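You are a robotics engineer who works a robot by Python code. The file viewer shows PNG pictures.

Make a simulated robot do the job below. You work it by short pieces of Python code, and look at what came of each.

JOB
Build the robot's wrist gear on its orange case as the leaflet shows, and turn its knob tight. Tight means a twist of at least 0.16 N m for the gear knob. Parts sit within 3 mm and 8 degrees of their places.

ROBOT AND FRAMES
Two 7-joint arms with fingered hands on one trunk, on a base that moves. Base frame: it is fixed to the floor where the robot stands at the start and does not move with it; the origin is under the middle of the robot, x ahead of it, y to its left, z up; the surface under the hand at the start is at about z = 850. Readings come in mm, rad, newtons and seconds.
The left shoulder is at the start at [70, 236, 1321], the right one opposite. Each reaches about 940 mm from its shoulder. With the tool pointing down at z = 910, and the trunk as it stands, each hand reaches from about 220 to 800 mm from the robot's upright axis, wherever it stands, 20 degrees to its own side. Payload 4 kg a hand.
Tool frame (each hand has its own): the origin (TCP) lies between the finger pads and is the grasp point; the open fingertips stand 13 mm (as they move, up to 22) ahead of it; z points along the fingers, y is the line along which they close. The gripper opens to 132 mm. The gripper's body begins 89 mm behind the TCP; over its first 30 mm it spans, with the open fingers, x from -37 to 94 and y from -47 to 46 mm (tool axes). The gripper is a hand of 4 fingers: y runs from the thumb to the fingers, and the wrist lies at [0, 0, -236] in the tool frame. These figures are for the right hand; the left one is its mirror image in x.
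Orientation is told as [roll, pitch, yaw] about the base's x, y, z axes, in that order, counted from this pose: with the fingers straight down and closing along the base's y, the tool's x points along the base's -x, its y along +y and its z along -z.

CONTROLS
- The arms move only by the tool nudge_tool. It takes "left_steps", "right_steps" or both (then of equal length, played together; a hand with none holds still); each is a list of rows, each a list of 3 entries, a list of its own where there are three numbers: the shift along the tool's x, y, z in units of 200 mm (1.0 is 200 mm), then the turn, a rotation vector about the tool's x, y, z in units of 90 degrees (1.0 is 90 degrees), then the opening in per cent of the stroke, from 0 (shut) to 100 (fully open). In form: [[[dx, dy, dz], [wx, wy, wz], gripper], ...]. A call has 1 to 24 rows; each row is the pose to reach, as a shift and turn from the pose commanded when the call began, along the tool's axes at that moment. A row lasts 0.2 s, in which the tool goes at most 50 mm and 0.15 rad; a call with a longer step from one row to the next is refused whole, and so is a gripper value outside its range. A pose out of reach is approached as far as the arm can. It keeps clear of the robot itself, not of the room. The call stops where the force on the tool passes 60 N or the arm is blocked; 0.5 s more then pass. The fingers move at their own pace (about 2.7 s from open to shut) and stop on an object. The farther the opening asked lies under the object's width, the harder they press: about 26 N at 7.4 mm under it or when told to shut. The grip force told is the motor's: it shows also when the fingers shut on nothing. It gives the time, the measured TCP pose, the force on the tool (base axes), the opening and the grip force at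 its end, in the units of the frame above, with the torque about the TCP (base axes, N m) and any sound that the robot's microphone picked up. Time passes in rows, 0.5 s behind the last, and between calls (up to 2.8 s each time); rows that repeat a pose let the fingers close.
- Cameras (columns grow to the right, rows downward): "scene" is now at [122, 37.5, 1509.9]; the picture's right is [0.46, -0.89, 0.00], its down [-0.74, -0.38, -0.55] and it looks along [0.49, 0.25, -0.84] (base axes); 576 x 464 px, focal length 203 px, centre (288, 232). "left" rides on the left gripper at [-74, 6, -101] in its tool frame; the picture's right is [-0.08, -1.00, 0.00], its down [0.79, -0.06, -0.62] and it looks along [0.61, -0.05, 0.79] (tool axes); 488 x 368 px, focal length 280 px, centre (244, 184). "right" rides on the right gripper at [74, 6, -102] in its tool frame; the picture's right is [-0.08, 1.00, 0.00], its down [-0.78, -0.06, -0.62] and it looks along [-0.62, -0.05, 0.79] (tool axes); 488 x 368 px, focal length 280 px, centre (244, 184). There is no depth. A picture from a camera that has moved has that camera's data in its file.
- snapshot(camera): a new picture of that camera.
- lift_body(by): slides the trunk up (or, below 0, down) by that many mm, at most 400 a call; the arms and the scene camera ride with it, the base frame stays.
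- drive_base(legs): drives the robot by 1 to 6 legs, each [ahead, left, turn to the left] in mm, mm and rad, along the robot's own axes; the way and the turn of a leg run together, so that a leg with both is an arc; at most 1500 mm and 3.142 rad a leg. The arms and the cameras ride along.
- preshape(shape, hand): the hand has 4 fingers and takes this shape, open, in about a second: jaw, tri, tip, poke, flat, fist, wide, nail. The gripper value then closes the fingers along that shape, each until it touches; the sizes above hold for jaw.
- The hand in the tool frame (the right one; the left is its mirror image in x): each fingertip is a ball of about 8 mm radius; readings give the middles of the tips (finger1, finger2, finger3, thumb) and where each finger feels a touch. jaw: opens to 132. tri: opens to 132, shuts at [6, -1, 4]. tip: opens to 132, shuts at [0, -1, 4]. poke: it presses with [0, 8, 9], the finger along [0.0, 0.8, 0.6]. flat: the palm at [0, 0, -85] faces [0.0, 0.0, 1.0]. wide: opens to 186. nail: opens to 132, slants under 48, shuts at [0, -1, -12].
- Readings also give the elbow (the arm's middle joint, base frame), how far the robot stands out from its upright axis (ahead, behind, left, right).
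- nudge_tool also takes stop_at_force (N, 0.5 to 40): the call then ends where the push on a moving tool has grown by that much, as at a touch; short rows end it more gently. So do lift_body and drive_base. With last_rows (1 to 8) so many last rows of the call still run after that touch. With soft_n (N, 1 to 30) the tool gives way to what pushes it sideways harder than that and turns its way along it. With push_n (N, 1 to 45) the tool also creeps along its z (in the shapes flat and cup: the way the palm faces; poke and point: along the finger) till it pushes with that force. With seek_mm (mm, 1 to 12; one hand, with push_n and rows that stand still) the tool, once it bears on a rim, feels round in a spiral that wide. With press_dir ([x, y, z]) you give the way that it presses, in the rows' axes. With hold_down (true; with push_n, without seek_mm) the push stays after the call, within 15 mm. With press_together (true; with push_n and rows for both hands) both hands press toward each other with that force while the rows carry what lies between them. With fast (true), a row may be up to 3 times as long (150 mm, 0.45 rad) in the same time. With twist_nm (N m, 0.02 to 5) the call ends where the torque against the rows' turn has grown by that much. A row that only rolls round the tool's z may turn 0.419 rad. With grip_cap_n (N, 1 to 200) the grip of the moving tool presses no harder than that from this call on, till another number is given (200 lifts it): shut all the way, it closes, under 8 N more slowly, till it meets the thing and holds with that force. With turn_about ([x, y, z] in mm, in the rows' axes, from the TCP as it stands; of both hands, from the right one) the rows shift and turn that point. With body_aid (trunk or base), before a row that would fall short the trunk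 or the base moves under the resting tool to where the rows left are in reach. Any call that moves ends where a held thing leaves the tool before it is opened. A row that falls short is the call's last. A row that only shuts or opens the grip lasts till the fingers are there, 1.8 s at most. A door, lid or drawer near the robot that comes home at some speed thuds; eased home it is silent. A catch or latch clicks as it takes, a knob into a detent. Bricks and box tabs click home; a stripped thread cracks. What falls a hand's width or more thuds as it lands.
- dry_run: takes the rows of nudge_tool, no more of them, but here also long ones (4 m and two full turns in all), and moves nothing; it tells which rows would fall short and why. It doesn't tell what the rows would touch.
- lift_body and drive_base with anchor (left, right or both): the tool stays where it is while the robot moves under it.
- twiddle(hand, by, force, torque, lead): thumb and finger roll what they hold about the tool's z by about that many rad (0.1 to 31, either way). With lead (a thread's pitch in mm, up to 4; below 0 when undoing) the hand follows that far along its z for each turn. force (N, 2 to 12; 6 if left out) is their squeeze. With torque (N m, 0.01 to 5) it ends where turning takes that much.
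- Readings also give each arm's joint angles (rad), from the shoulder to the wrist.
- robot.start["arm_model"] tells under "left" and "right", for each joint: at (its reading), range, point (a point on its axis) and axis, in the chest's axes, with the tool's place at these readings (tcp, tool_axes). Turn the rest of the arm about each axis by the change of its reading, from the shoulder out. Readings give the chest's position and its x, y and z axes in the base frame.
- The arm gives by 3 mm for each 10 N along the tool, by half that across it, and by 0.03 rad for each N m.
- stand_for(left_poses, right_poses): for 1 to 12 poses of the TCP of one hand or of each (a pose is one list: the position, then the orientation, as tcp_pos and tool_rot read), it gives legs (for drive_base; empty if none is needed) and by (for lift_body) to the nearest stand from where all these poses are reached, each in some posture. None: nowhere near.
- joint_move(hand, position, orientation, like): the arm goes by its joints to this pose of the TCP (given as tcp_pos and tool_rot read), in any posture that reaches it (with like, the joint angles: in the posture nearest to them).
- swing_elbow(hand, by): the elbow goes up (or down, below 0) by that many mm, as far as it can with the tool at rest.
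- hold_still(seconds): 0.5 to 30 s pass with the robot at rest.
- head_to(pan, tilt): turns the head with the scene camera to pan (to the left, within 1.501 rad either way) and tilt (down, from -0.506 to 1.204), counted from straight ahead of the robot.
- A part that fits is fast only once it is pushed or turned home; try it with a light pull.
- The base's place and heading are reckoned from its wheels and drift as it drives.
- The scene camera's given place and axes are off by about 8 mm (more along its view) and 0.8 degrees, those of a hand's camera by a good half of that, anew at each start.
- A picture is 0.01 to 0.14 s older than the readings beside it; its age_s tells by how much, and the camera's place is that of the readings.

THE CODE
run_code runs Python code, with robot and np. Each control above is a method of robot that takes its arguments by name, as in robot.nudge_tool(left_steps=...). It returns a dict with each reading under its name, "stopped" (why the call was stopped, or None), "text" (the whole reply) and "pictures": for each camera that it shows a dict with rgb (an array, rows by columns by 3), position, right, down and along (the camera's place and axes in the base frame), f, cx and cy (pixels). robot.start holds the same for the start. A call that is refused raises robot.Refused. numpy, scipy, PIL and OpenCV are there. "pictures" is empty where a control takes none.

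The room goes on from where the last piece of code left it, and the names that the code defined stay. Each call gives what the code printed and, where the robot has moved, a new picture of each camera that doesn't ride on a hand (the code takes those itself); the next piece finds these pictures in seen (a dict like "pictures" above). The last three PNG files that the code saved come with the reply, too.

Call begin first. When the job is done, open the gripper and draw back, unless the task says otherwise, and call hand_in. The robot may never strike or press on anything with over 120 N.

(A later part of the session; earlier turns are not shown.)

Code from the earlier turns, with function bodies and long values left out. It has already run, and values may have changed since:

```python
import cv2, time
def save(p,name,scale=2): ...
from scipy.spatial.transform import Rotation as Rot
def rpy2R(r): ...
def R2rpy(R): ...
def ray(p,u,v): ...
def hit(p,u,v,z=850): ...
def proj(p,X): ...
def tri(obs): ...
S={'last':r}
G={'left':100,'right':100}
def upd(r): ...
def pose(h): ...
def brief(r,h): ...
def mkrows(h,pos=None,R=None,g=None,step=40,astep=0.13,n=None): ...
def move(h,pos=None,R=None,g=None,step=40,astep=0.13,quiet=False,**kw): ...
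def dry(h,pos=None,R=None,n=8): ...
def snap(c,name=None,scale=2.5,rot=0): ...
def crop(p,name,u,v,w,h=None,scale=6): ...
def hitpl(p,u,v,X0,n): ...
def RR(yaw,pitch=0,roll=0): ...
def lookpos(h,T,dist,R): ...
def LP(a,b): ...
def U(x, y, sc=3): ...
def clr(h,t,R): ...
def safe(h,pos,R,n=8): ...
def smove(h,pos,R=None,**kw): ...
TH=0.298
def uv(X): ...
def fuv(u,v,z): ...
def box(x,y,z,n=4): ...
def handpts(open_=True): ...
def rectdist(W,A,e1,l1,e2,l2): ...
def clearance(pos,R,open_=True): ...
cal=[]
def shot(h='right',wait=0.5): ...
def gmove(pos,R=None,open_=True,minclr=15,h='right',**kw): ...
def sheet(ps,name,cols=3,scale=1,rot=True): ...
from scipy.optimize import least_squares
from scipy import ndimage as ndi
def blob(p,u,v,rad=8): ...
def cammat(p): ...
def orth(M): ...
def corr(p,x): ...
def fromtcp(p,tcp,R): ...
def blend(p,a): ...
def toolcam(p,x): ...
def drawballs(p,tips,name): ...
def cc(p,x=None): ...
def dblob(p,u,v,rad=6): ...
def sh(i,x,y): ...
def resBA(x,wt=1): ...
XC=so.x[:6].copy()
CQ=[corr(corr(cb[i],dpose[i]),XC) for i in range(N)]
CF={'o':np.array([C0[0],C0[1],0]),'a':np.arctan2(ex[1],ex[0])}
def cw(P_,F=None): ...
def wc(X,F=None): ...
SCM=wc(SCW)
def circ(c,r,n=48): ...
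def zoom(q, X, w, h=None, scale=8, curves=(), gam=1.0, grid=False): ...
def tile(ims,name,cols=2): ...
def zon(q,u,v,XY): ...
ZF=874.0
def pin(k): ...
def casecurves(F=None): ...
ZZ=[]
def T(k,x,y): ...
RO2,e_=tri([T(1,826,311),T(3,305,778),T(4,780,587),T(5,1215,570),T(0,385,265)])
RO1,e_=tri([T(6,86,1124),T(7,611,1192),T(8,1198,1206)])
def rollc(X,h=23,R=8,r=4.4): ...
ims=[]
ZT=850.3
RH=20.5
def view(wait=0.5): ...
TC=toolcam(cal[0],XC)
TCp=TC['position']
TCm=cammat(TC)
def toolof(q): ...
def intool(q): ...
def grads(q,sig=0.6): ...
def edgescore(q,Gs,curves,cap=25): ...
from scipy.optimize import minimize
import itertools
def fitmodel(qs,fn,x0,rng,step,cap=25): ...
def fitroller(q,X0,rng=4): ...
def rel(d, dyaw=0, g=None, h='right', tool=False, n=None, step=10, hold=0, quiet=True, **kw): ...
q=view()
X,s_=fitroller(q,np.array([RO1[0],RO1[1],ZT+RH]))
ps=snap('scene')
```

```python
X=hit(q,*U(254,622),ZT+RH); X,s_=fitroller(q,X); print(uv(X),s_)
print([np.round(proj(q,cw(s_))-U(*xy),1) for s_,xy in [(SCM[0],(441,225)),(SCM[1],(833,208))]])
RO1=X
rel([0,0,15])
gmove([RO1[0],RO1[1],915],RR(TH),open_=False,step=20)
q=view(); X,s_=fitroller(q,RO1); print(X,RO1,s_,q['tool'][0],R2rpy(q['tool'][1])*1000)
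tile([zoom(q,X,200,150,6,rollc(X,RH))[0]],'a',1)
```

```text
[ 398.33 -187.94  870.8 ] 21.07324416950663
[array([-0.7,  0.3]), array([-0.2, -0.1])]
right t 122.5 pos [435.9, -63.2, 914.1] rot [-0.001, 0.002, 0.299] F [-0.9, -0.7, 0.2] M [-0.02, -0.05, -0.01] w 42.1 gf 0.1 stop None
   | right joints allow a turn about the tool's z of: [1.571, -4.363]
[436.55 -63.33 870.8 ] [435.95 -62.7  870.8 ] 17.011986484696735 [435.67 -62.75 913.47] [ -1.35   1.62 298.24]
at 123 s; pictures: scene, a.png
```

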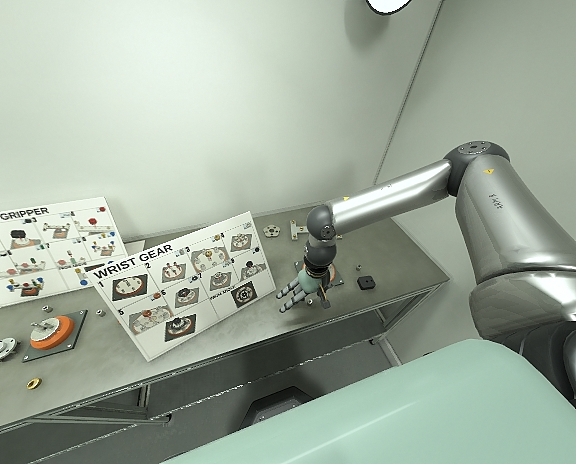

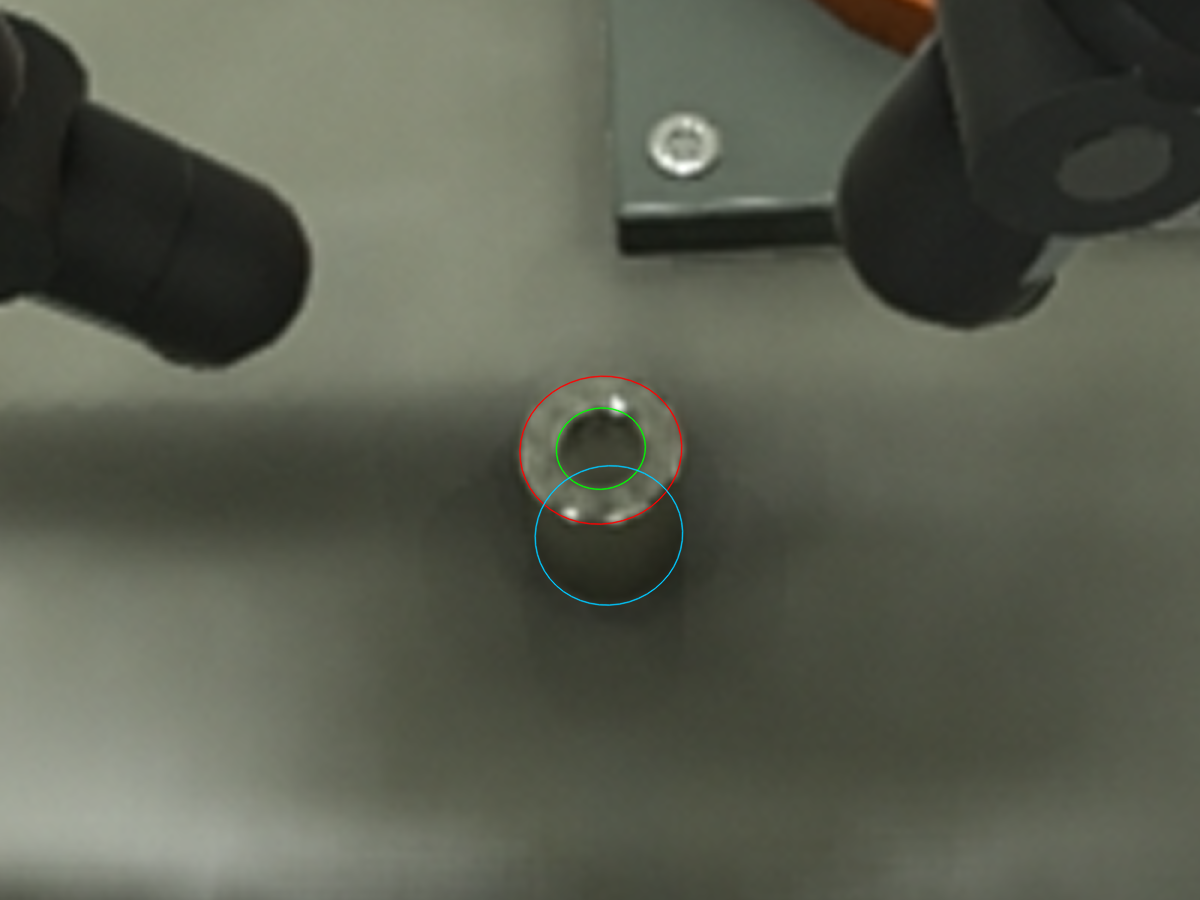

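```python
RO1=X
t0=q['tool'][0]
rel([X[0]-t0[0],X[1]-t0[1],869-t0[2]],stop_at_force=6,quiet=False)
q=view(); X,s_=fitroller(q,RO1); t0,Rt=q['tool']; print(X,RO1,s_,t0,R2rpy(Rt)*1000,'in tool',Rt.T@(X-t0))
tile([zoom(q,X,200,150,6,rollc(X,RH))[0]],'a',1)
```

```text
right t 125.2 pos [436.1, -64.1, 869.8] rot [-0.002, 0.003, 0.299] F [-0.2, 0.2, 0.6] M [0.01, 0.02, 0.01] w 42.1 gf 0.1 stop None
   | right joints allow a turn about the tool's z of: [1.745, -4.363]
[435.17 -63.67 870.8 ] [436.55 -63.33 870.8 ] 22.56478355710248 [435.68 -63.83 870.21] [ -1.06   1.93 298.06] in tool [ 0.44  0.3  -0.59]
at 126 s; pictures: scene, a.png
```

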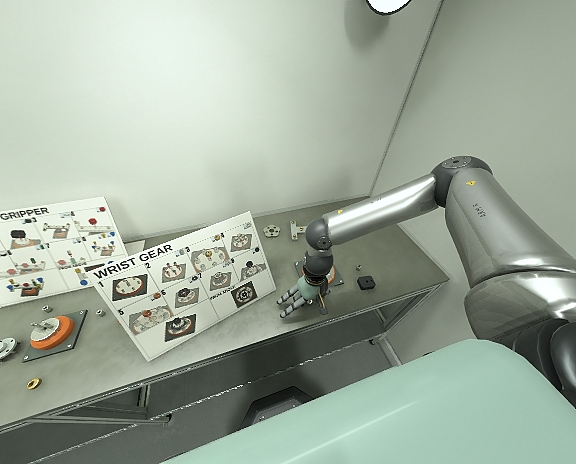

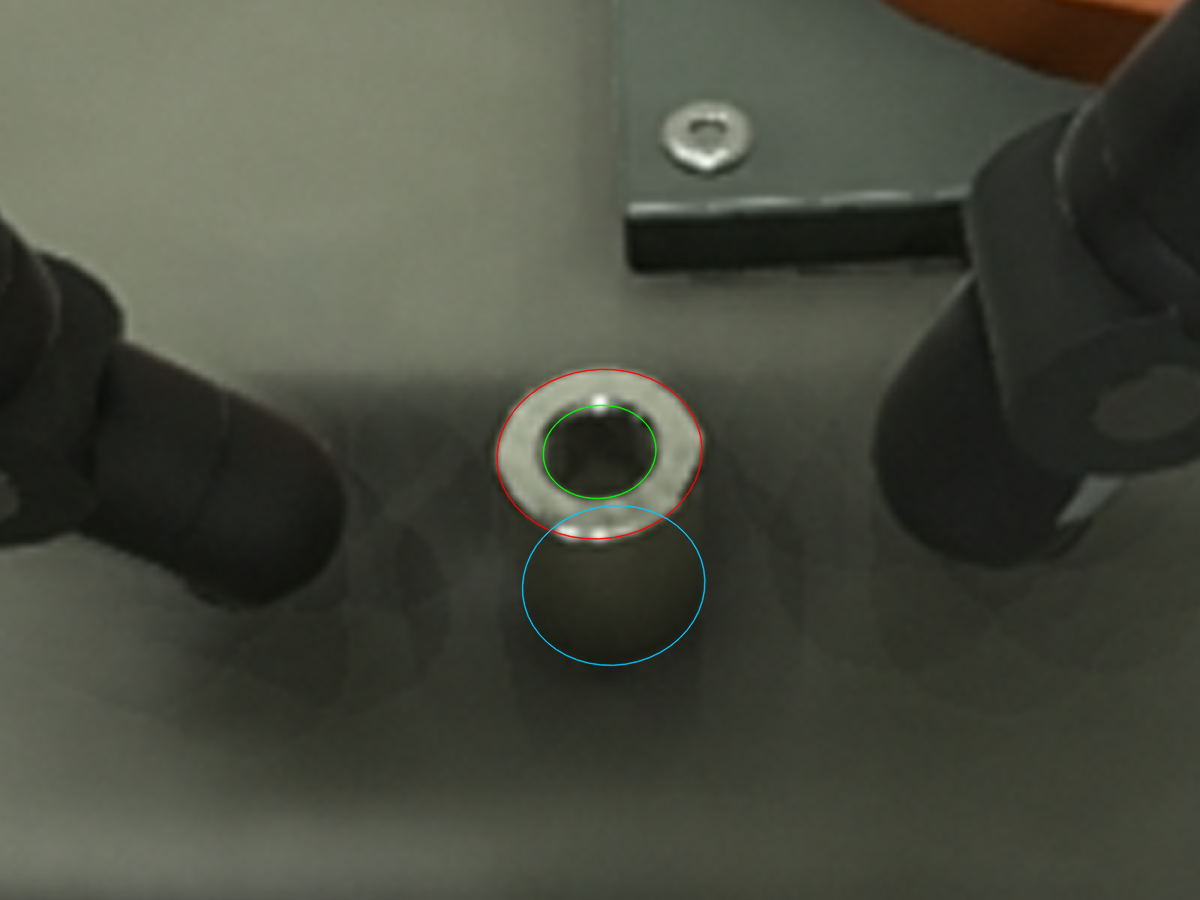

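```python
rel([0.3,0.4,1.5],tool=True,g=17)
q0=view(); X,s_=fitroller(q0,RO1); t0,Rt=q0['tool']; XT0=Rt.T@(X-t0); print('before',XT0)
r=rel([0,0,0],g=0,grip_cap_n=14,hold=2,quiet=False); print(r['right_fingertips'])
q1=view()
r=rel([0,0,25],step=8,quiet=False)
q2=view(); print(q2['tips'])
def heldroller(q,z):
    qt=intool(q)
    x,s_=fitmodel(qt,lambda x,q:[circ([x[0],x[1],z],7.85),circ([x[0],x[1],z],4.3)],[0,0],[3,3],[.7,.7]); return np.array([x[0],x[1],z]),s_
ims=[]
for qq in [q0,q1,q2]:
    XT,s_=heldroller(qq,XT0[2]); print(XT,s_)
    ims.append(zoom(intool(qq),[0,0,6],90,70,8,rollc(XT,-RH),gam=0.7)[0])
tile(ims,'a',2)
```

```text
before [-0.18 -1.72 -2.13]
right t 128.9 pos [436.2, -61.6, 868.0] rot [-0.001, 0.002, 0.299] F [-0.2, -0.2, 0.2] M [0.0, -0.03, 0.02] w 10.1 gf 13.8 stop None
   | right_touch: [-, [0.0, 6.7, 4.8], -, [0.1, -8.0, 3.0]]
   | right joints allow a turn about the tool's z of: [1.745, -4.363]
[[22.7, 85.8, 1.2], [-0.5, 11.7, 4.4], [-22.7, 85.7, 0.9], [-0.1, -15.0, 2.6]]
right t 130.7 pos [436.7, -62.4, 894.6] rot [-0.001, 0.002, 0.299] F [0.1, -0.2, 0.3] M [0.02, 0.02, -0.04] w 10.1 gf 13.8 stop None
   | right_touch: [-, [0.0, 7.5, 4.5], -, [0.1, -7.8, 4.0]]
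   | right joints allow a turn about the tool's z of: [1.571, -4.363]
[[22.9, 86.9, -0.3], [-0.5, 11.7, 4.4], [-22.3, 83.6, 1.8], [-0.1, -15.0, 2.6]]
[-0.17 -1.69 -2.13] 21.79100270810827
[-0.72  0.2  -2.13] 22.170804150923427
[-0.76  0.1  -2.13] 21.298480616676624
at 131 s; pictures: scene, a.png
```

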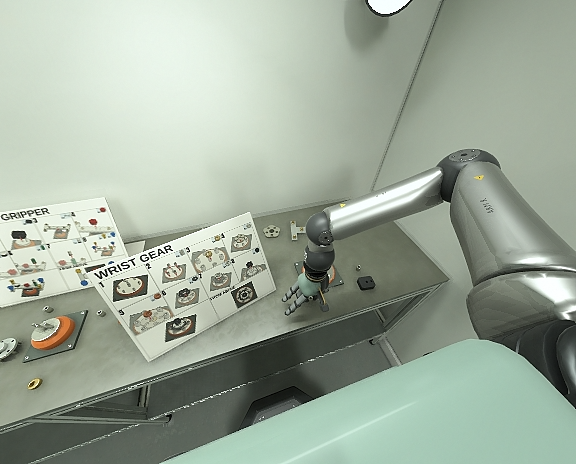

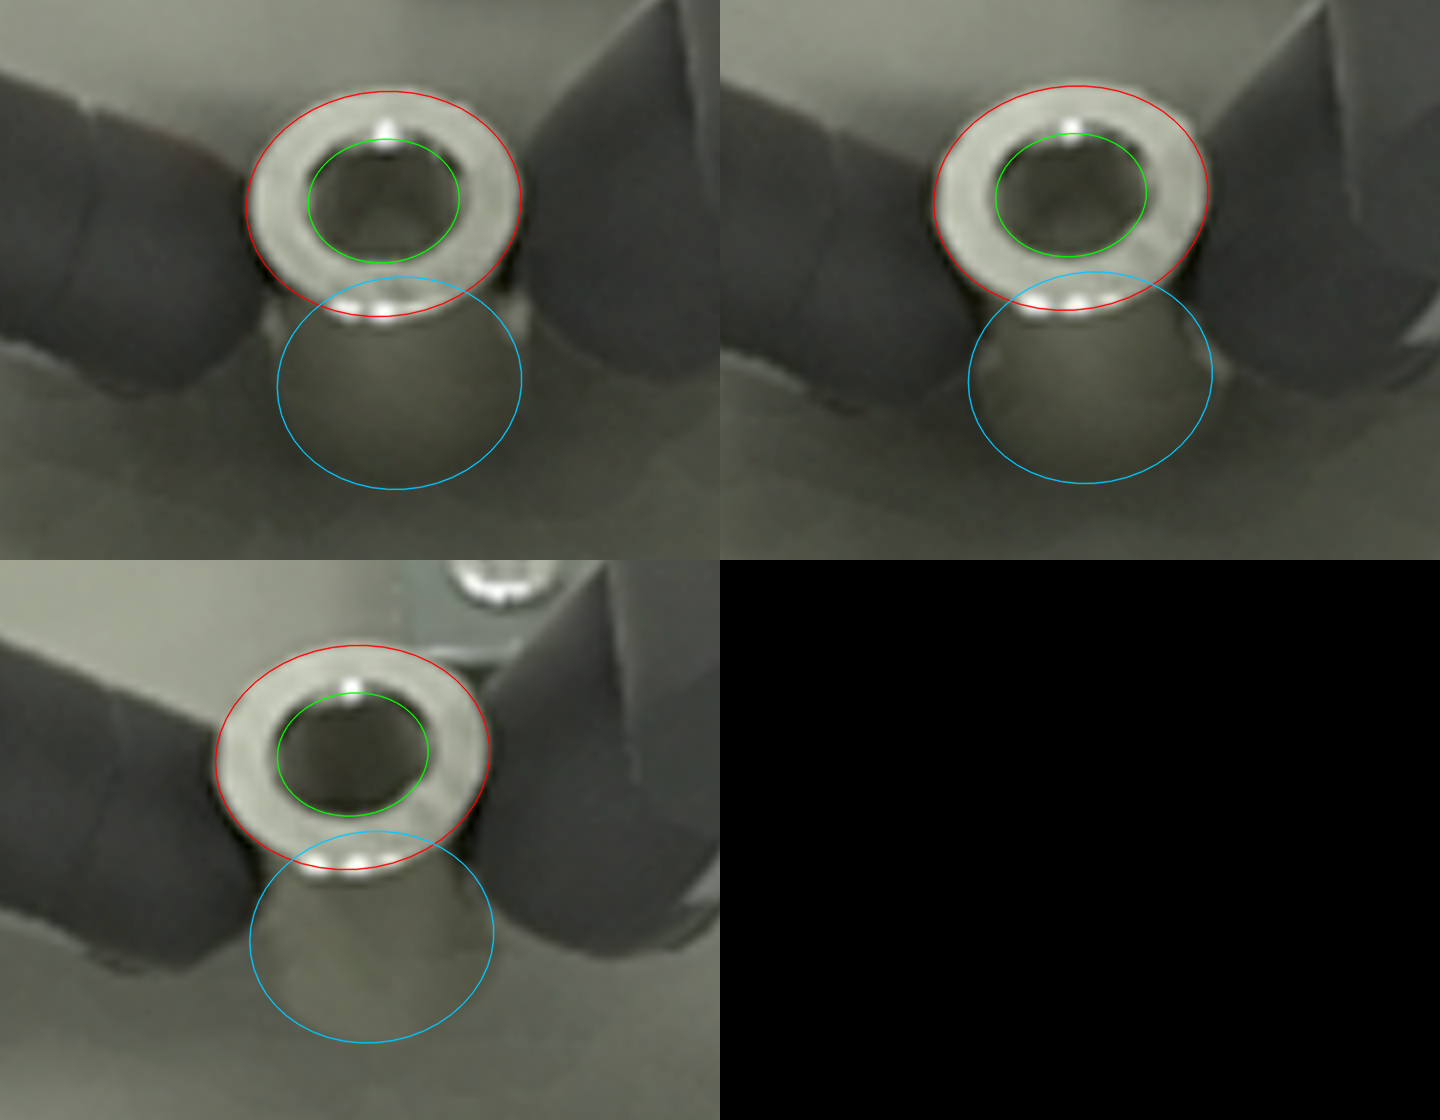

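```python
HT=np.array([-0.75,0.12,-2.13])   # roller top in the tool frame
HB=HT+[0,0,RH]
def caseyaw(deg): return CF['a']+np.pi/2+np.radians(deg)
def goto(pos,R,tol=0.7,it=3,**kw):
    r=gmove(pos,R,open_=False,quiet=True,**kw)
    for k in range(it):
        p0,Rc=pose('right'); e_=np.array(pos)-p0; w=Rot.from_matrix(R@Rc.T).as_rotvec()
        if np.linalg.norm(e_)<tol+0.6 and np.linalg.norm(w)<0.006: break
        r=rel(e_,w)
    return r
rel([0,0,60],step=20)
Rk=RR(caseyaw(-30)); k=4
tgt=cw(pin(k))+[0,0,10]-Rk@HB
goto(tgt+[0,0,30],Rk,it=0)
goto(tgt,Rk,step=15)
q=view()
im,_=zoom(q,(244,184),488,368,3,casecurves()+[(q['tool'][0]+circ(HB,8)@q['tool'][1].T,2)],gam=0.8); tile([im],'a',1)
print(q['tool'][0]-tgt,R2rpy(q['tool'][1])*1000)
```

```text
[-0.88  1.28  0.66] [  -1.17   -3.32 -231.69]
at 138 s; pictures: scene, a.png
```

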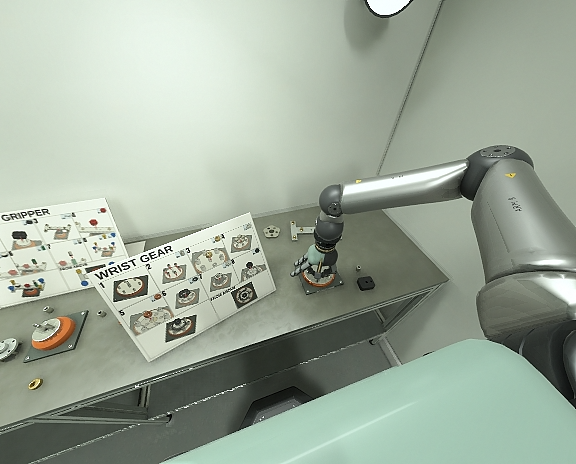

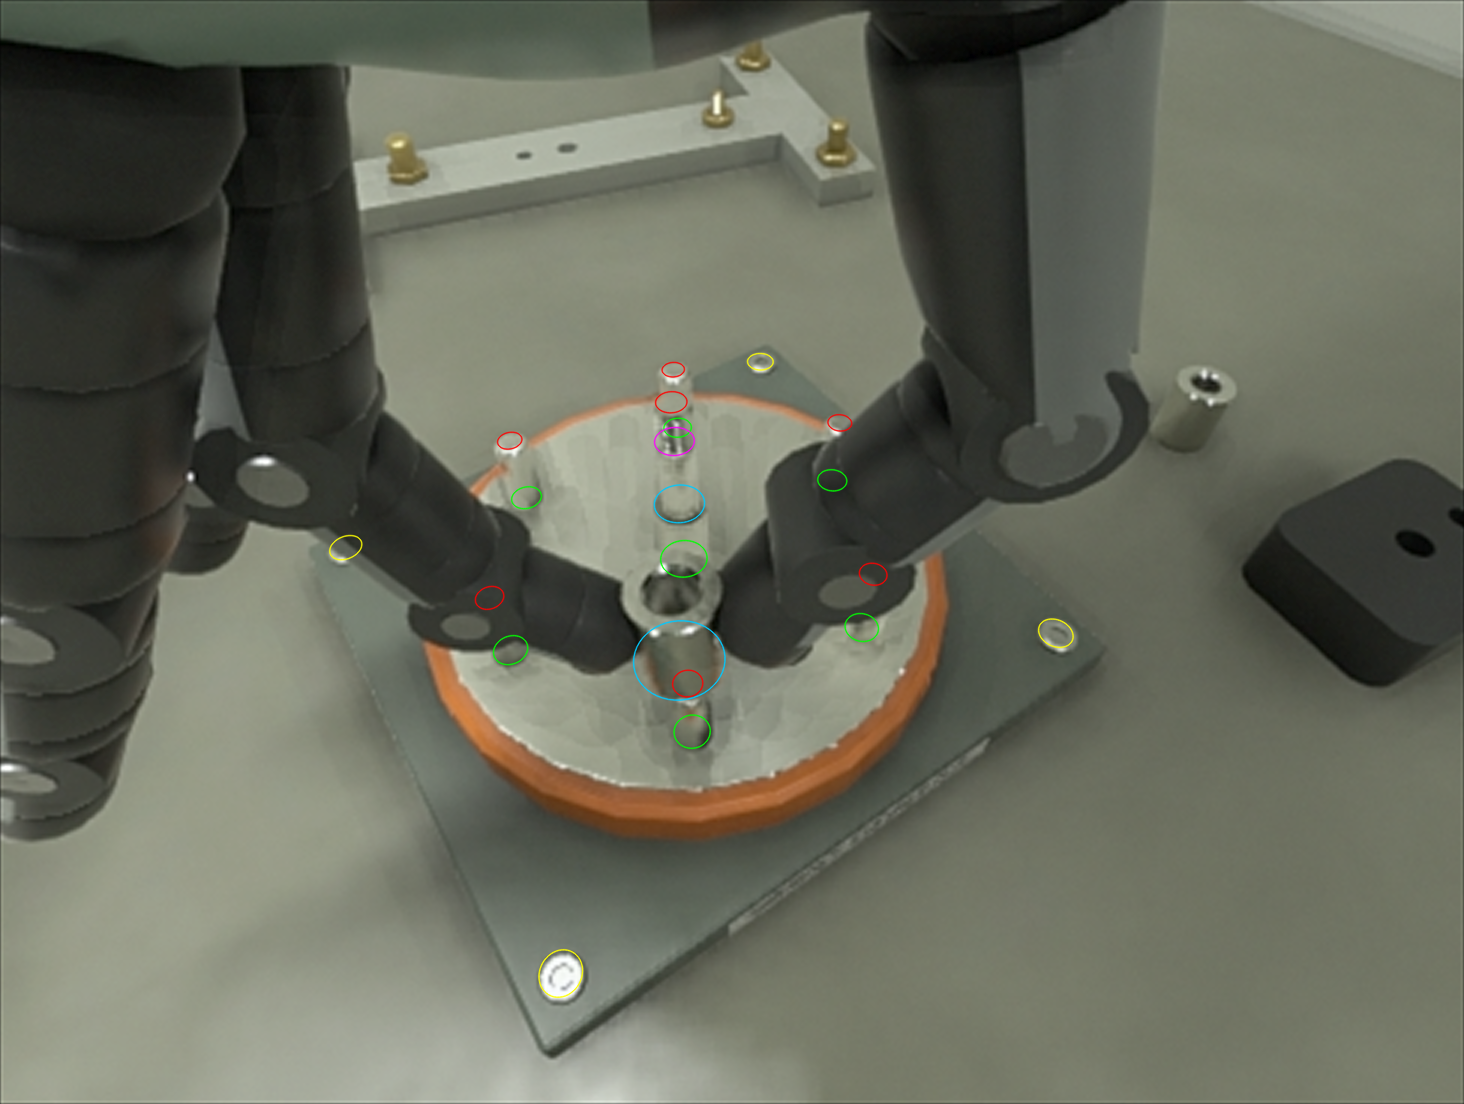

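```python
def screwblob(q,X,search=4):
    u,v=proj(q,X); dist=(X-q['position'])@q['along']
    if dist<40: return None
    pp=proj(q,circ(X-[0,0,0.3],4.3)); area=cv2.contourArea(pp.astype(np.float32)); rad=int(np.ceil(np.abs(pp-[u,v]).max()))+3
    if not(rad+2<u<486-rad and rad+2<v<366-rad): return None
    b=blob(q,u,v,rad)
    if b is None or np.hypot(b[0]-u,b[1]-v)>search: return None
    # check: inside bright, ring round it dark and even
    g=q['rgb'].astype(float).mean(2); sh_=np.array(b)-[u,v]
    def samp(r): 
        c=proj(q,circ(X,r,32))+sh_-.5; return ndi.map_coordinates(g,[c[:,1],c[:,0]],order=1)
    inn=samp(3.0); out=samp(6.0)
    ok=np.percentile(inn,8)>np.median(out)+6 and np.percentile(out,8)>0.55*np.median(out) and np.percentile(out,90)<np.median(inn)
    return b if ok else None
def refine(q,sig=(.4,.4,.4,1,1,1),search=4,verbose=True,skip=()):
    ob=[(j,screwblob(q,cw(SCM[j]),search)) for j in range(4) if j not in skip]; ob=[(j,b) for j,b in ob if b]
    if not ob: print('no screws'); return q
    f=lambda x:np.r_[np.concatenate([proj(corr(q,x),cw(SCM[j]))-b for j,b in ob])/0.15,x/np.array(sig)]
    so=least_squares(f,np.zeros(6),loss='soft_l1',f_scale=2); o=corr(q,so.x); o['tool']=toolof(o); o['nscrew']=len(ob)
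    if verbose: print('screws',[j for j,b in ob],'res',np.abs(so.fun[:-6]).max().round(1)*.15,'shift',o['tool'][0]-q['tool'][0])
    return o
def servo(feat,target,Rwant=None,tol=0.3,ztol=1.0,it=5,gain=1.0,verbose=True,rtol=0.005):
    # feat: point in the tool frame; target: world point
    for i in range(it+1):
        q=refine(view(),verbose=False); t0,Rt=q['tool']; w=np.zeros(3)
        if Rwant is not None: w=Rot.from_matrix(Rwant@Rt.T).as_rotvec()
        e_=target-(t0+Rt@feat)
        if verbose: print('  err',e_,'w',w*1000,'n',q.get('nscrew'))
        if (np.hypot(*e_[:2])<tol and abs(e_[2])<ztol and np.linalg.norm(w)<rtol) or i==it: break
        if np.linalg.norm(w)<rtol: w=np.zeros(3)
        d=e_-np.cross(w,Rt@feat)
        if abs(e_[2])<ztol*0.6: d[2]=0
        rel(d*gain,w)
    return q,e_
q=refine(q)
XT,s_=heldroller(q,HT[2]); print(XT,s_)
q,e_=servo(HB,cw(pin(k))+[0,0,3],Rk)
```

```text
screws [1, 2, 3] res 0.135 shift [ 0.83 -0.01 -0.12]
[-0.59  0.31 -2.13] 16.058134127015506
  err [-0.01 -1.29 -7.5 ] w [1.79 3.48 2.32] n 3
  err [ 0.52 -1.17  0.13] w [0.52 3.57 1.86] n 3
  err [-0.5  -0.06  0.08] w [1.56 2.94 2.98] n 3
  err [-0.35  0.02 -0.04] w [2.61 3.11 3.03] n 3
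  err [ 0.88  0.12 -0.44] w [3.23 3.66 2.67] n 3
  err [-0.74  0.12  0.19] w [-6.49  3.55 -6.42] n 3
at 143 s; pictures: scene
```

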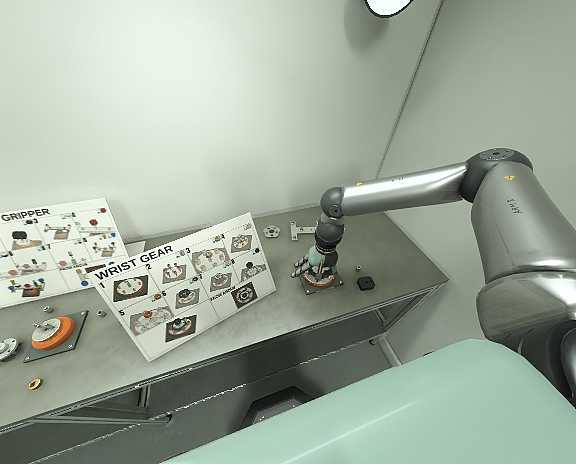

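```python
q,e_=servo(HB,cw(pin(k))+[0,0,3],None,tol=0.5,gain=0.6,it=3)
r=rel([0,0,-12],step=2,stop_at_force=4,quiet=False)
q=refine(view()); t0,Rt=q['tool']; print(wc(t0+Rt@HB)-pin(k))
XT,s_=heldroller(q,HT[2]); print(XT,s_)
tile([zoom(q,t0,160,120,8,casecurves(),gam=0.7)[0]],'a',1)
```

```text
err [-0.69  0.13  0.03] w [0. 0. 0.] n 3
  err [-0.73  0.13  0.07] w [0. 0. 0.] n 3
  err [ 0.4   0.26 -0.26] w [0. 0. 0.] n 3
right t 147.2 pos [512.7, -95.4, 909.6] rot [0.007, -0.002, -0.223] F [0.4, 0.7, 0.0] M [0.01, -0.01, 0.0] w 10.1 gf 14.0 stop stopped in row 6 (right hand): the force on the tool changed by as much as was asked; the commanded pose now lies on the row's line, as far along as the tool got
   | right_touch: [-, [-0.3, 6.7, 4.8], -, [0.0, -7.3, 3.3]]
   | right joints allow a turn about the tool's z of: [1.396, -4.712]
   | stopped in row 6 (right hand): the force on the tool changed by as much as was asked; the commanded pose now lies on the row's line, as far along as the tool got
screws [1, 2, 3] res 0.105 shift [ 0.2   0.35 -0.08]
[-0.31 -0.28 -2.68]
[-0.11  0.36 -2.13] 15.00155376487189
at 148 s; pictures: scene, a.png
```

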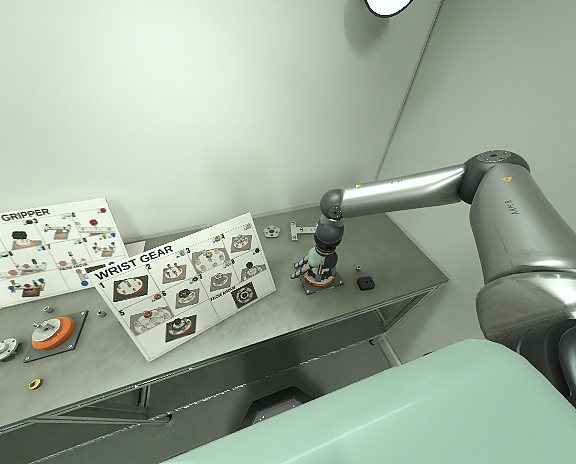

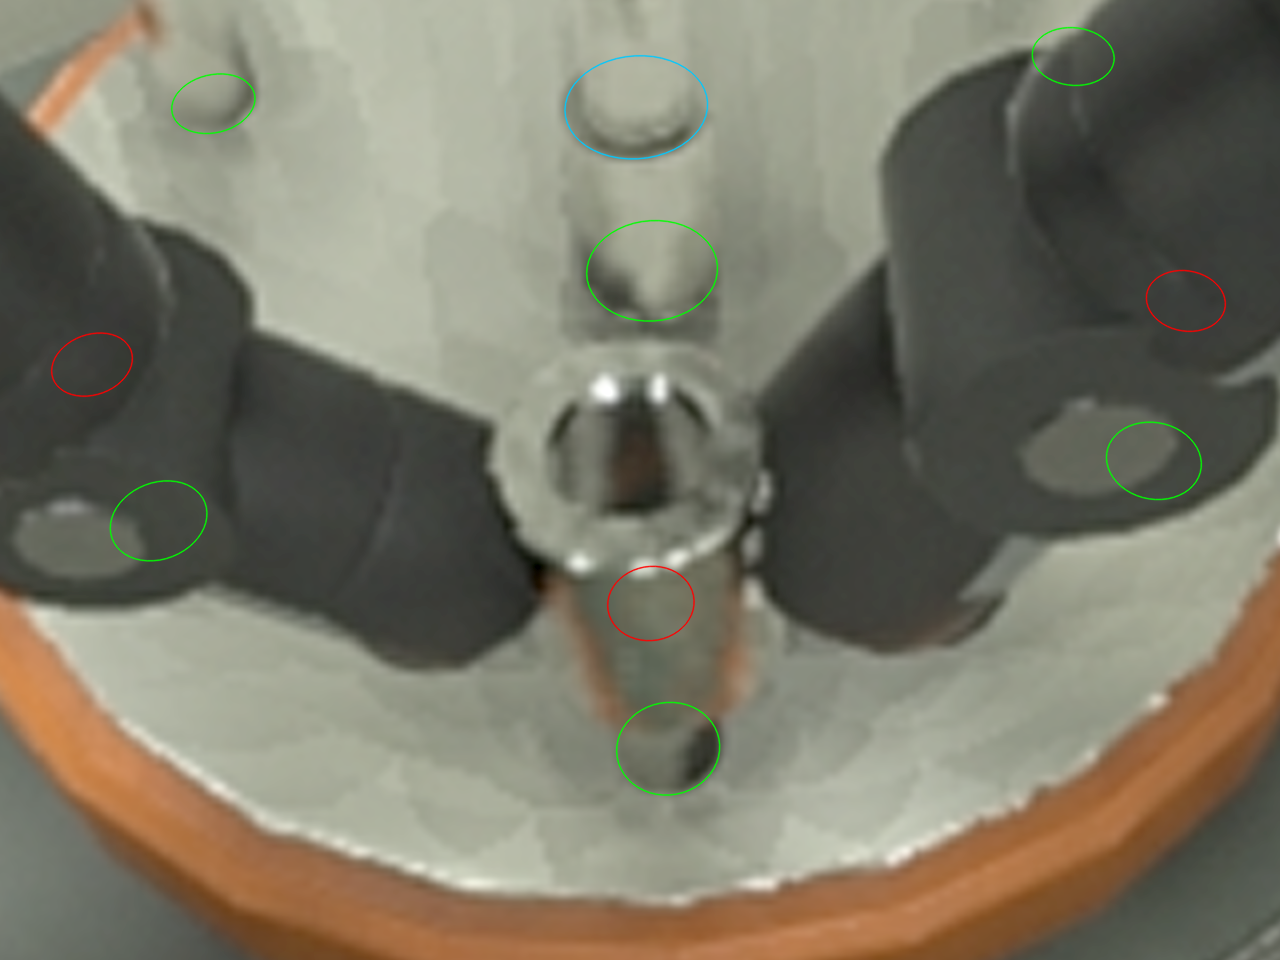

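```python
r=rel([0,0,0],hold=7,push_n=6,quiet=False); print(r.get('right_mean force'))
q=refine(view()); t0,Rt=q['tool']; print(wc(t0+Rt@HB)-pin(k))
XT,s_=heldroller(q,HT[2]); print(XT,s_)
tile([zoom(q,t0,160,120,8,casecurves(),gam=0.7)[0]],'a',1)
```

```text
right t 149.7 pos [514.9, -96.1, 898.2] rot [0.007, -0.002, -0.223] F [3.2, 0.7, 3.0] M [-0.01, -0.05, -0.02] w 10.1 gf 14.2 stop None
   | right_touch: [-, [-0.1, 6.6, 4.7], -, [-0.4, -8.4, 3.5]]
   | right joints allow a turn about the tool's z of: [1.396, -4.712]
[1.53, 0.3, 0.52]
screws [1, 2, 3] res 0.135 shift [-0.14 -0.13 -0.03]
[ -0.17   0.45 -14.09]
[-0.64  0.42 -2.13] 15.632102004719679
at 150 s; pictures: scene, a.png
```

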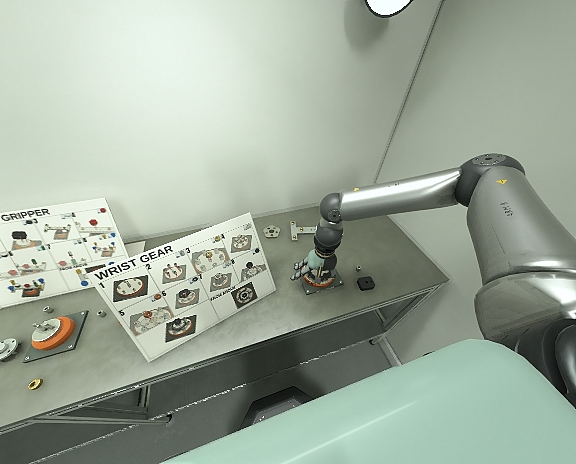

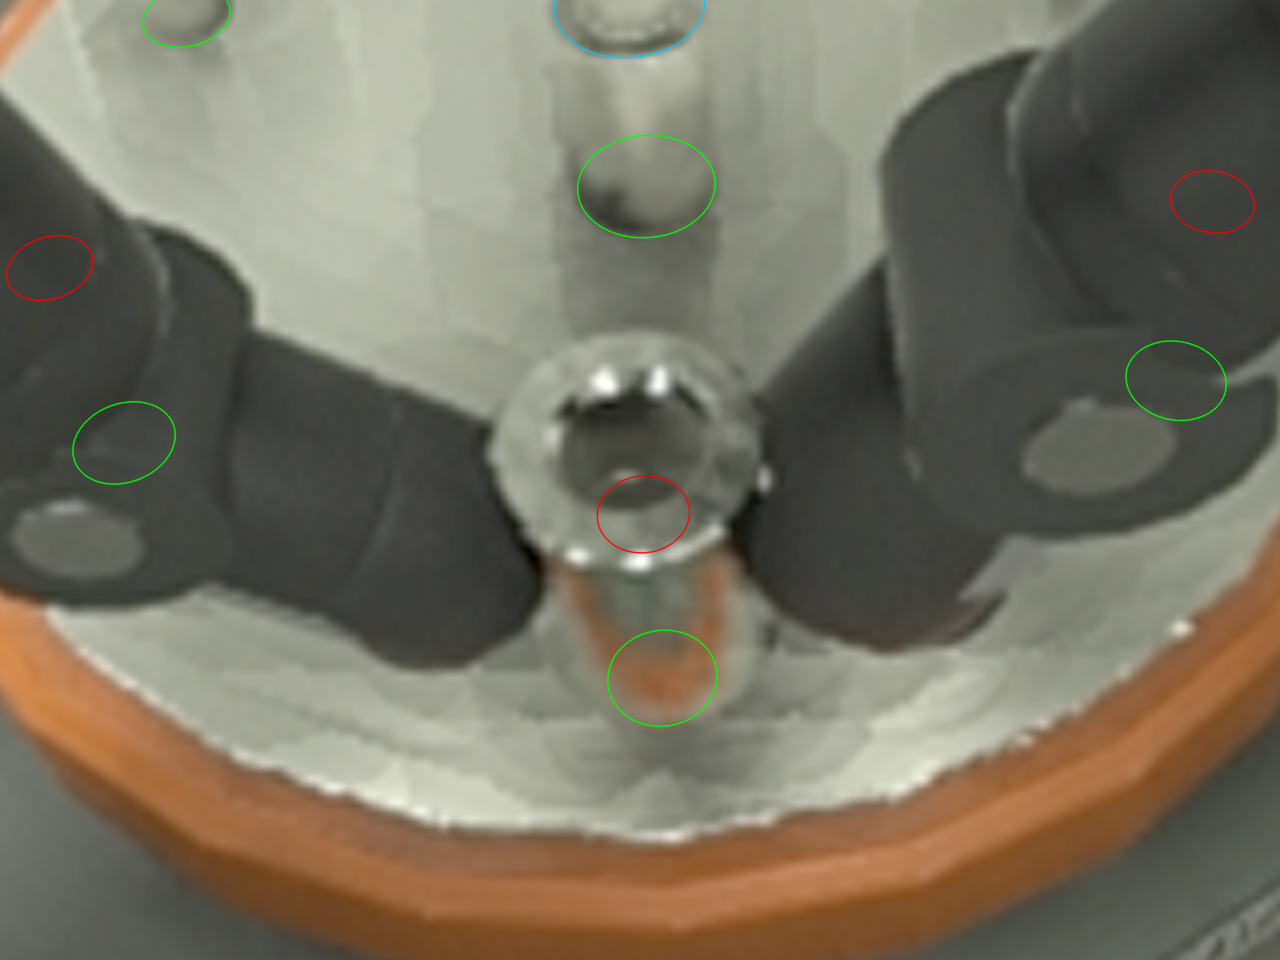

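```python
r=rel([0.6,0,0],hold=9,push_n=6,quiet=False); print(r.get('right_mean force'))
q=refine(view()); t0,Rt=q['tool']; print(wc(t0+Rt@HB)-pin(k))
if (wc(t0+Rt@HB)-pin(k))[2]<-19:
    r=rel([0,0,0],g=20,hold=1,quiet=False)
    r=rel([0,0,45],step=10,quiet=False)
    q=refine(view())
    X,s_=fitroller(q,cw(pin(k)*[1,1,0]+[0,0,ZF+RH]),2); print(wc(X)-pin(k),s_)
tile([zoom(q,cw(pin(k)),160,120,8,rollc(cw(pin(k)*[1,1,0]+[0,0,ZF+RH]),RH),gam=0.7)[0]],'a',1)
```

```text
right t 152.4 pos [515.3, -95.4, 889.8] rot [0.007, -0.002, -0.223] F [1.4, -0.1, 3.9] M [0.01, 0.0, 0.01] w 10.2 gf 13.9 stop None
   | right_touch: [-, [0.0, 6.4, 5.3], -, [-0.5, -8.1, 2.9]]
   | right joints allow a turn about the tool's z of: [1.396, -4.712]
[1.9, 0.26, 1.56]
screws [1, 2, 3] res 0.045 shift [ 0.23 -0.59  0.49]
[  0.19   0.92 -22.12]
right t 154.9 pos [515.0, -95.5, 889.6] rot [0.004, 0.0, -0.223] F [0.4, -0.7, 0.5] M [-0.01, 0.02, -0.01] w 27.3 gf 0.2 stop None
   | right joints allow a turn about the tool's z of: [1.396, -4.712]
right t 156.3 pos [513.8, -97.4, 931.8] rot [0.008, -0.002, -0.222] F [0.2, 0.7, -0.9] M [-0.01, 0.04, 0.0] w 27.3 gf 0.0 stop None
   | right joints allow a turn about the tool's z of: [1.396, -4.712]
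screws [1, 2, 3] res 0.135 shift [ 0.44 -0.18  0.24]
[-0.02 -0.15  0.6 ] 16.61909270221126
at 157 s; pictures: scene, a.png
```

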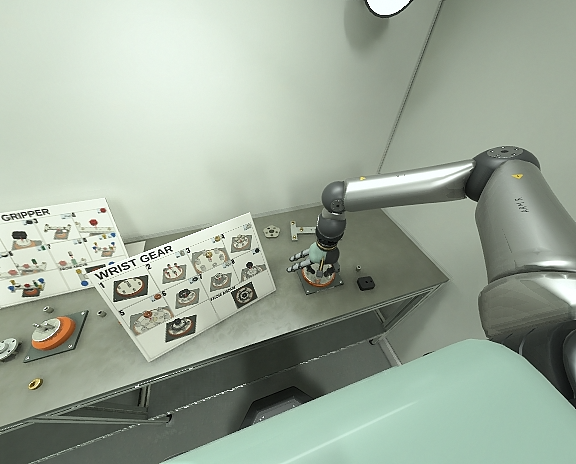

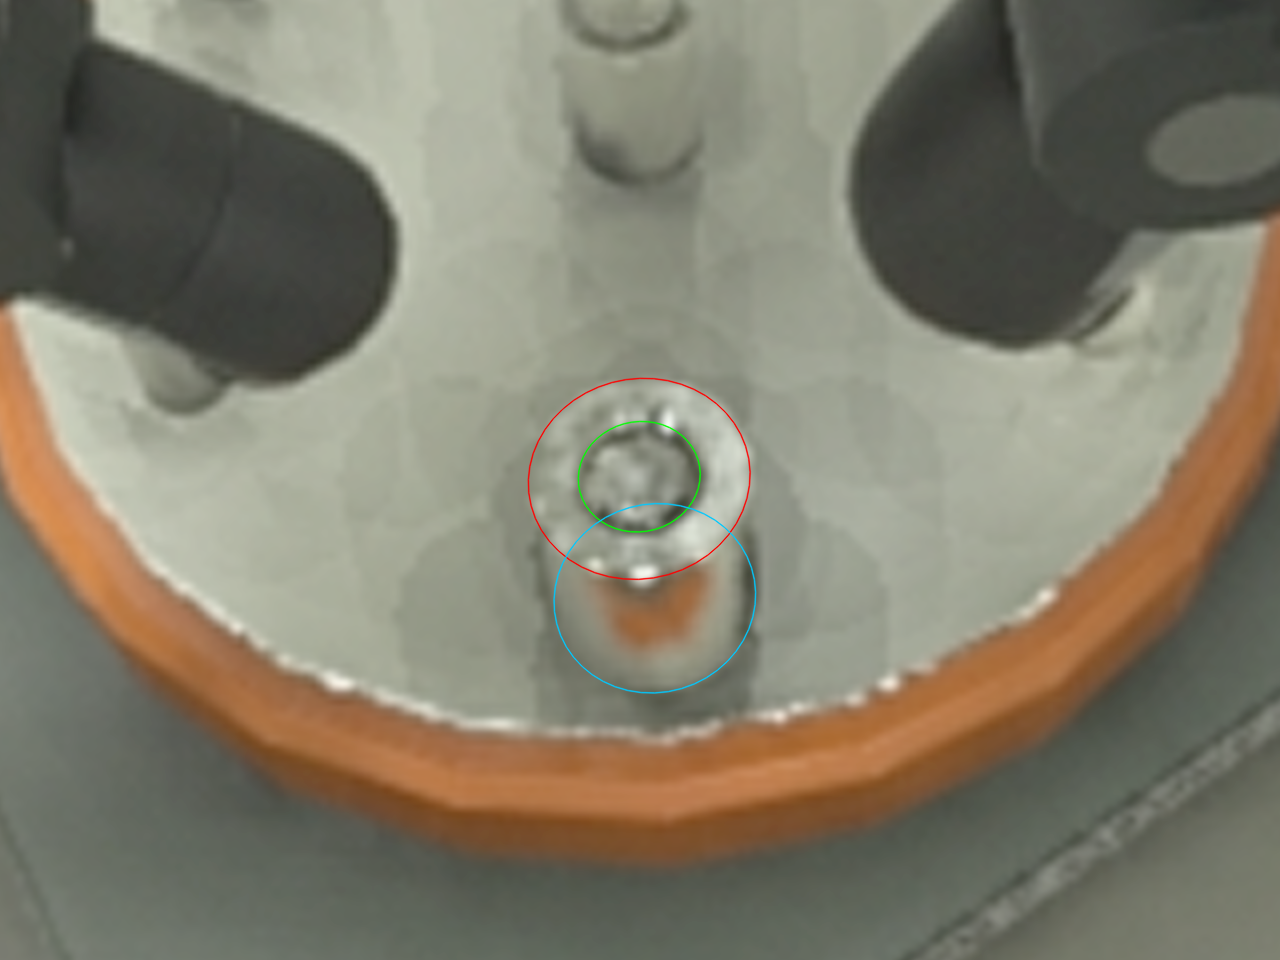

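```python
qt=intool(q)
for nm,xy,x_ in [('fDIP',(467,626),9),('fPIP',(272,482),10),('tIP',(850,594),10),('tMCP',(1052,455),12),('fDIP42',(356,624),9),('fPIP42',(166,465),10),('tIP42',(947,578),10),('tMCP42',(1150,425),12)]:
    print(nm,hitpl(qt,*U(*xy),np.array([x_,0,0]),np.array([1,0,0])))
def ortho(q,cen,half,z,ppm=4,curves=(),yaw=TH,gam=0.8,tick=10):
    # top view at height z round world point cen; picture up = bench depth, right = bench right
    n=int(2*half*ppm); ii=(np.arange(n)+.5)/ppm-half
    a=np.array([np.cos(yaw),np.sin(yaw),0]); b=np.array([np.sin(yaw),-np.cos(yaw),0]); c0=np.array([cen[0],cen[1],z])
    W=c0+ii[None,:,None]*b-ii[:,None,None]*a
    pp=proj(q,W.reshape(-1,3)).reshape(n,n,2).astype(np.float32)-.5
    im=cv2.remap(q['rgb'],pp[...,0],pp[...,1],cv2.INTER_CUBIC); im=np.clip((im/255.)**gam*255,0,255).astype(np.uint8)
    cols=[(255,0,0),(0,255,0),(0,200,255),(255,0,255),(255,255,0)]
    for c in curves:
        col=cols[0]
        if isinstance(c,tuple): c,col=c[0],cols[c[1]]
        o=q['position']; c=o+(c-o)*((z-o[2])/(c[:,2]-o[2]))[:,None]
        xy=np.stack([(c-c0)@b+half,-(c-c0)@a+half],1)*ppm-.5
        cv2.polylines(im,[(xy*16).astype(np.int32)],False,col,1,cv2.LINE_AA,4)
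    return im,(lambda x,y:c0+(x/ppm-half)*b-(y/ppm-half)*a)
rel([0,0,30],step=15)
Rg=RR(TH+np.radians(-70))
goto([RO2[0],RO2[1],935],Rg,it=0)
q=view(); X,s_=fitroller(q,np.array([RO2[0],RO2[1],ZT+RH])); print(uv(X),s_,uv(np.array(S['last']['right_elbow'])))
tile([zoom(q,(244,184),488,368,2.5,rollc(X,RH),gam=0.8)[0]],'a',1)
im,m=ortho(CQ[12],fuv(450,-410,0),100,870.7,5); tile([im],'b',1)
```

```text
fDIP [  9.    28.45 -10.56]
fPIP [ 10.    41.28 -42.19]
tIP [ 10.   -24.82 -14.12]
tMCP [ 12.  -44.2 -41.8]
fDIP42 [  9.    42.93 -12.72]
fPIP42 [ 10.    50.72 -45.58]
tIP42 [ 10.   -37.87 -16.53]
tMCP42 [ 12.   -53.81 -45.66]
[ 473.3  -423.99  870.8 ] 16.352315195292668 [ 234.22 -541.54 1339.1 ]
at 160 s; pictures: scene, a.png, b.png
```

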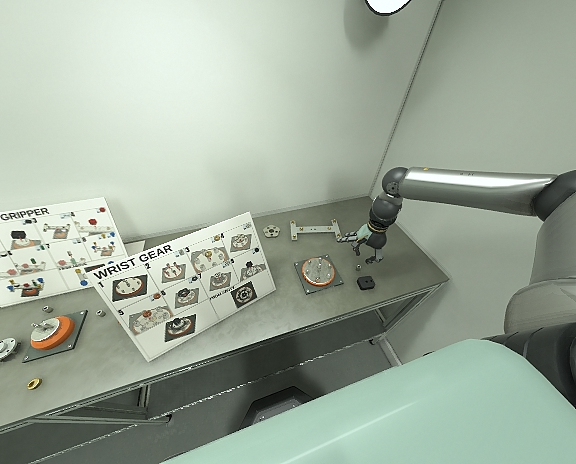

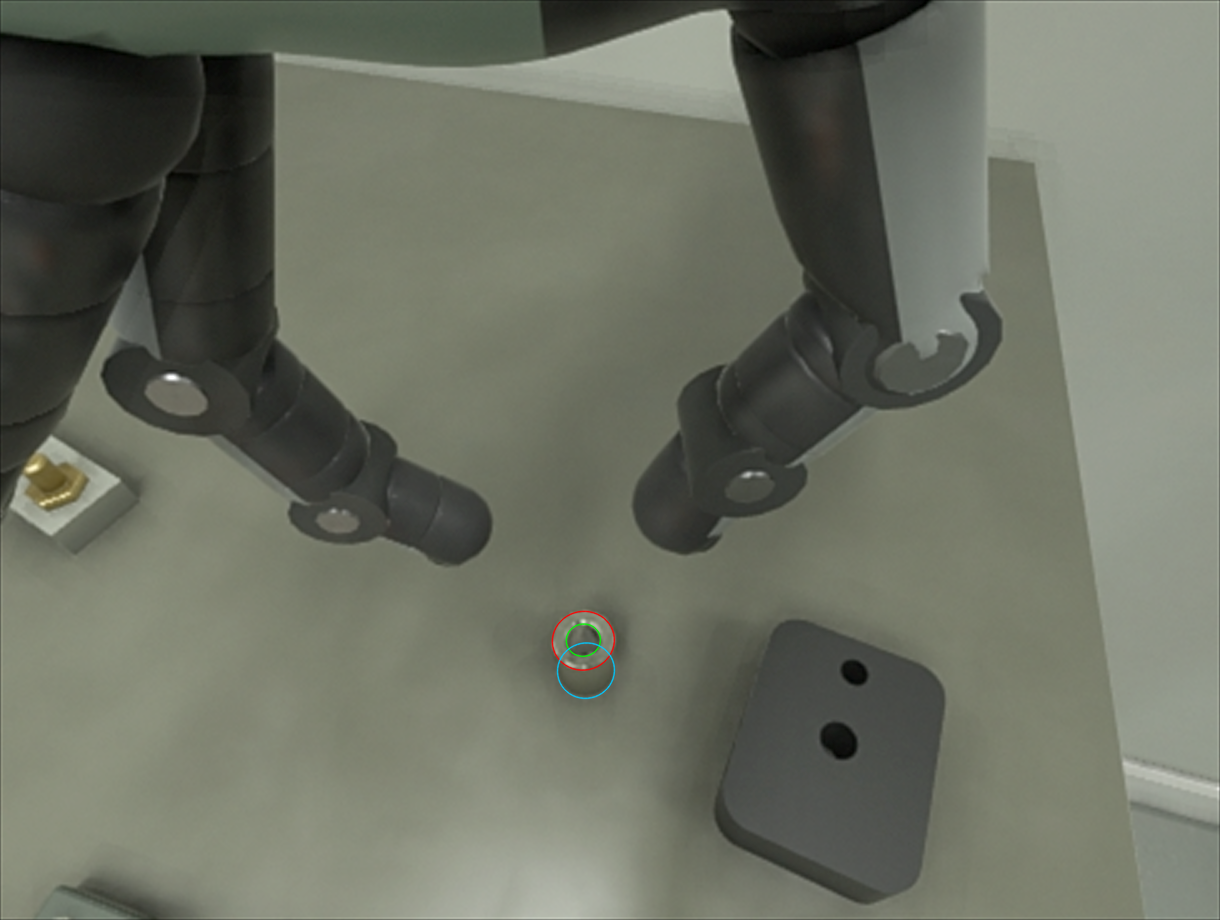

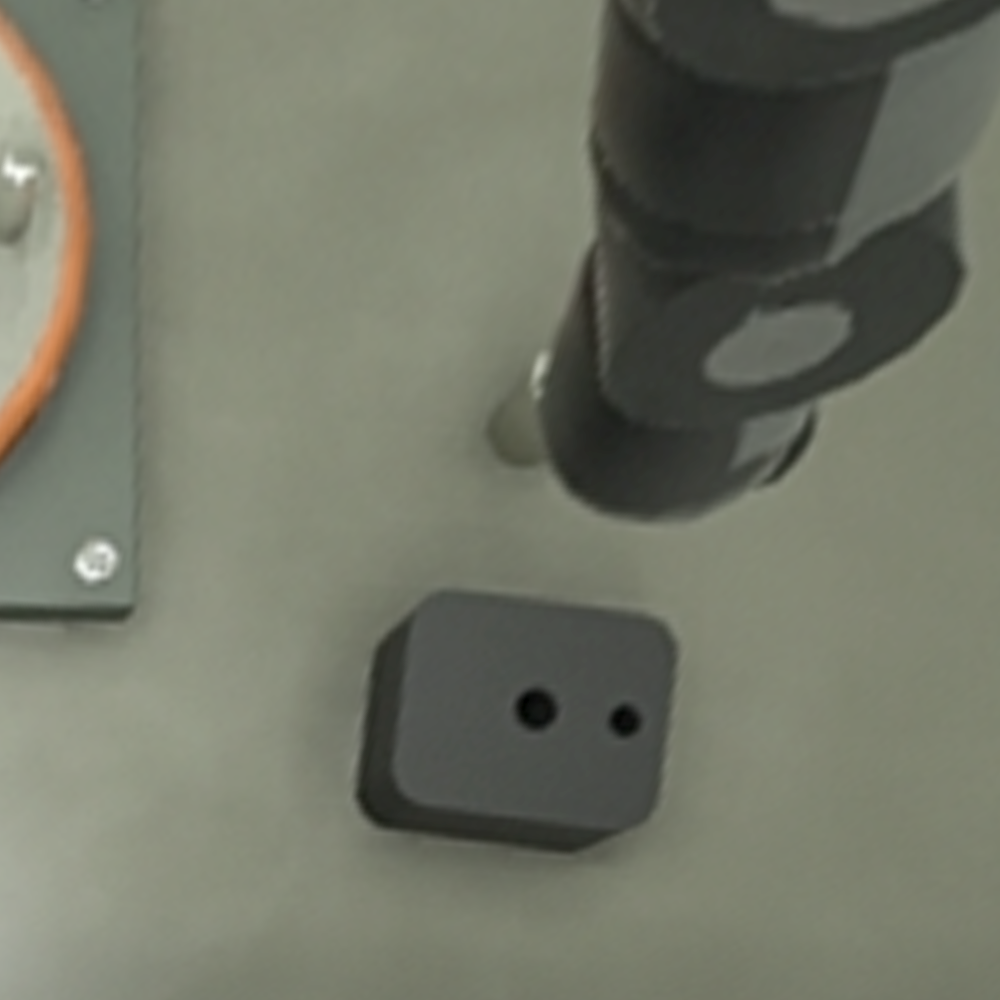

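```python
def ctool(q,c): t0,Rt=q['tool']; return t0+np.asarray(c)@Rt.T
def pick_roller(X,zg=869.0):
    global HT,HB,HA
    X=np.array(X,float)
    rel([0,0,0],g=25)
    q=view(); X,s_=fitroller(q,X); t0,Rt=q['tool']; assert s_>10,('score',s_)
    grip=np.array([0,0,4.0])
    e_=np.array([X[0],X[1],895-4])-(t0+Rt@grip); rel(e_,step=12)
    q=view(); X,s_=fitroller(q,X); t0,Rt=q['tool']; assert s_>10,('score',s_)
    e_=np.array([X[0],X[1],zg-4])-(t0+Rt@grip); r=rel(e_,step=5,stop_at_force=5); assert not r['stopped']
    for i in range(4):
        q=view(); X,s_=fitroller(q,X); t0,Rt=q['tool']; assert s_>10,('score',s_)
        e_=np.array([X[0],X[1],zg-4])-(t0+Rt@grip); et=Rt.T@e_; print('  centre err (tool)',et)
        if abs(et[0])<0.7 and abs(et[1])<1.2 and abs(et[2])<1.5: break
        if i<3: rel(e_*0.7)
    q0=q; XT0=Rt.T@(X-t0); HA=Rt.T@np.array([0,0,-1.])
    r=rel([0,0,0],g=0,grip_cap_n=14,hold=2); print('w',r['right_width'],'gf',r['right_gripper_force'],'F',r['right_contact_force'])
    r=rel([0,0,22],step=8)
    q=view(); qt=intool(q); Rh=Rot.align_vectors([HA],[[0,0,1]])[0].as_matrix()
    side=np.array([0,1.,0])
    fn=lambda x,q:[XT0+side*x[0]+HA*x[1]+circ([0,0,0],r_)@Rh.T for r_ in (7.85,4.3)]
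    x,s_=fitmodel(qt,fn,[0,-0.8],[2.8,2.8],[.7,.7]); HT=XT0+side*x[0]+HA*x[1]; HB=HT+HA*RH; print('before',XT0,'held',HT,s_)
    cv=fn(x,0)+[(HB+circ([0,0,0],8)@Rh.T,2)]
    tile([zoom(intool(q0),[0,0,6],90,70,8,[XT0+circ([0,0,0],8)@Rh.T],gam=0.7)[0],zoom(qt,[0,0,6],90,70,8,cv,gam=0.7)[0]],'a',2)
pick_roller(X)
```

```text
centre err (tool) [ 0.77  0.13 -1.06]
  centre err (tool) [0.51 0.66 0.15]
w 12.8 gf 6.5 F [-0.7, -0.3, -0.4]
before [ 0.51  0.66 -1.65] held [ 0.51  0.17 -1.24] 19.69307343513152
at 169 s; pictures: scene, a.png
```

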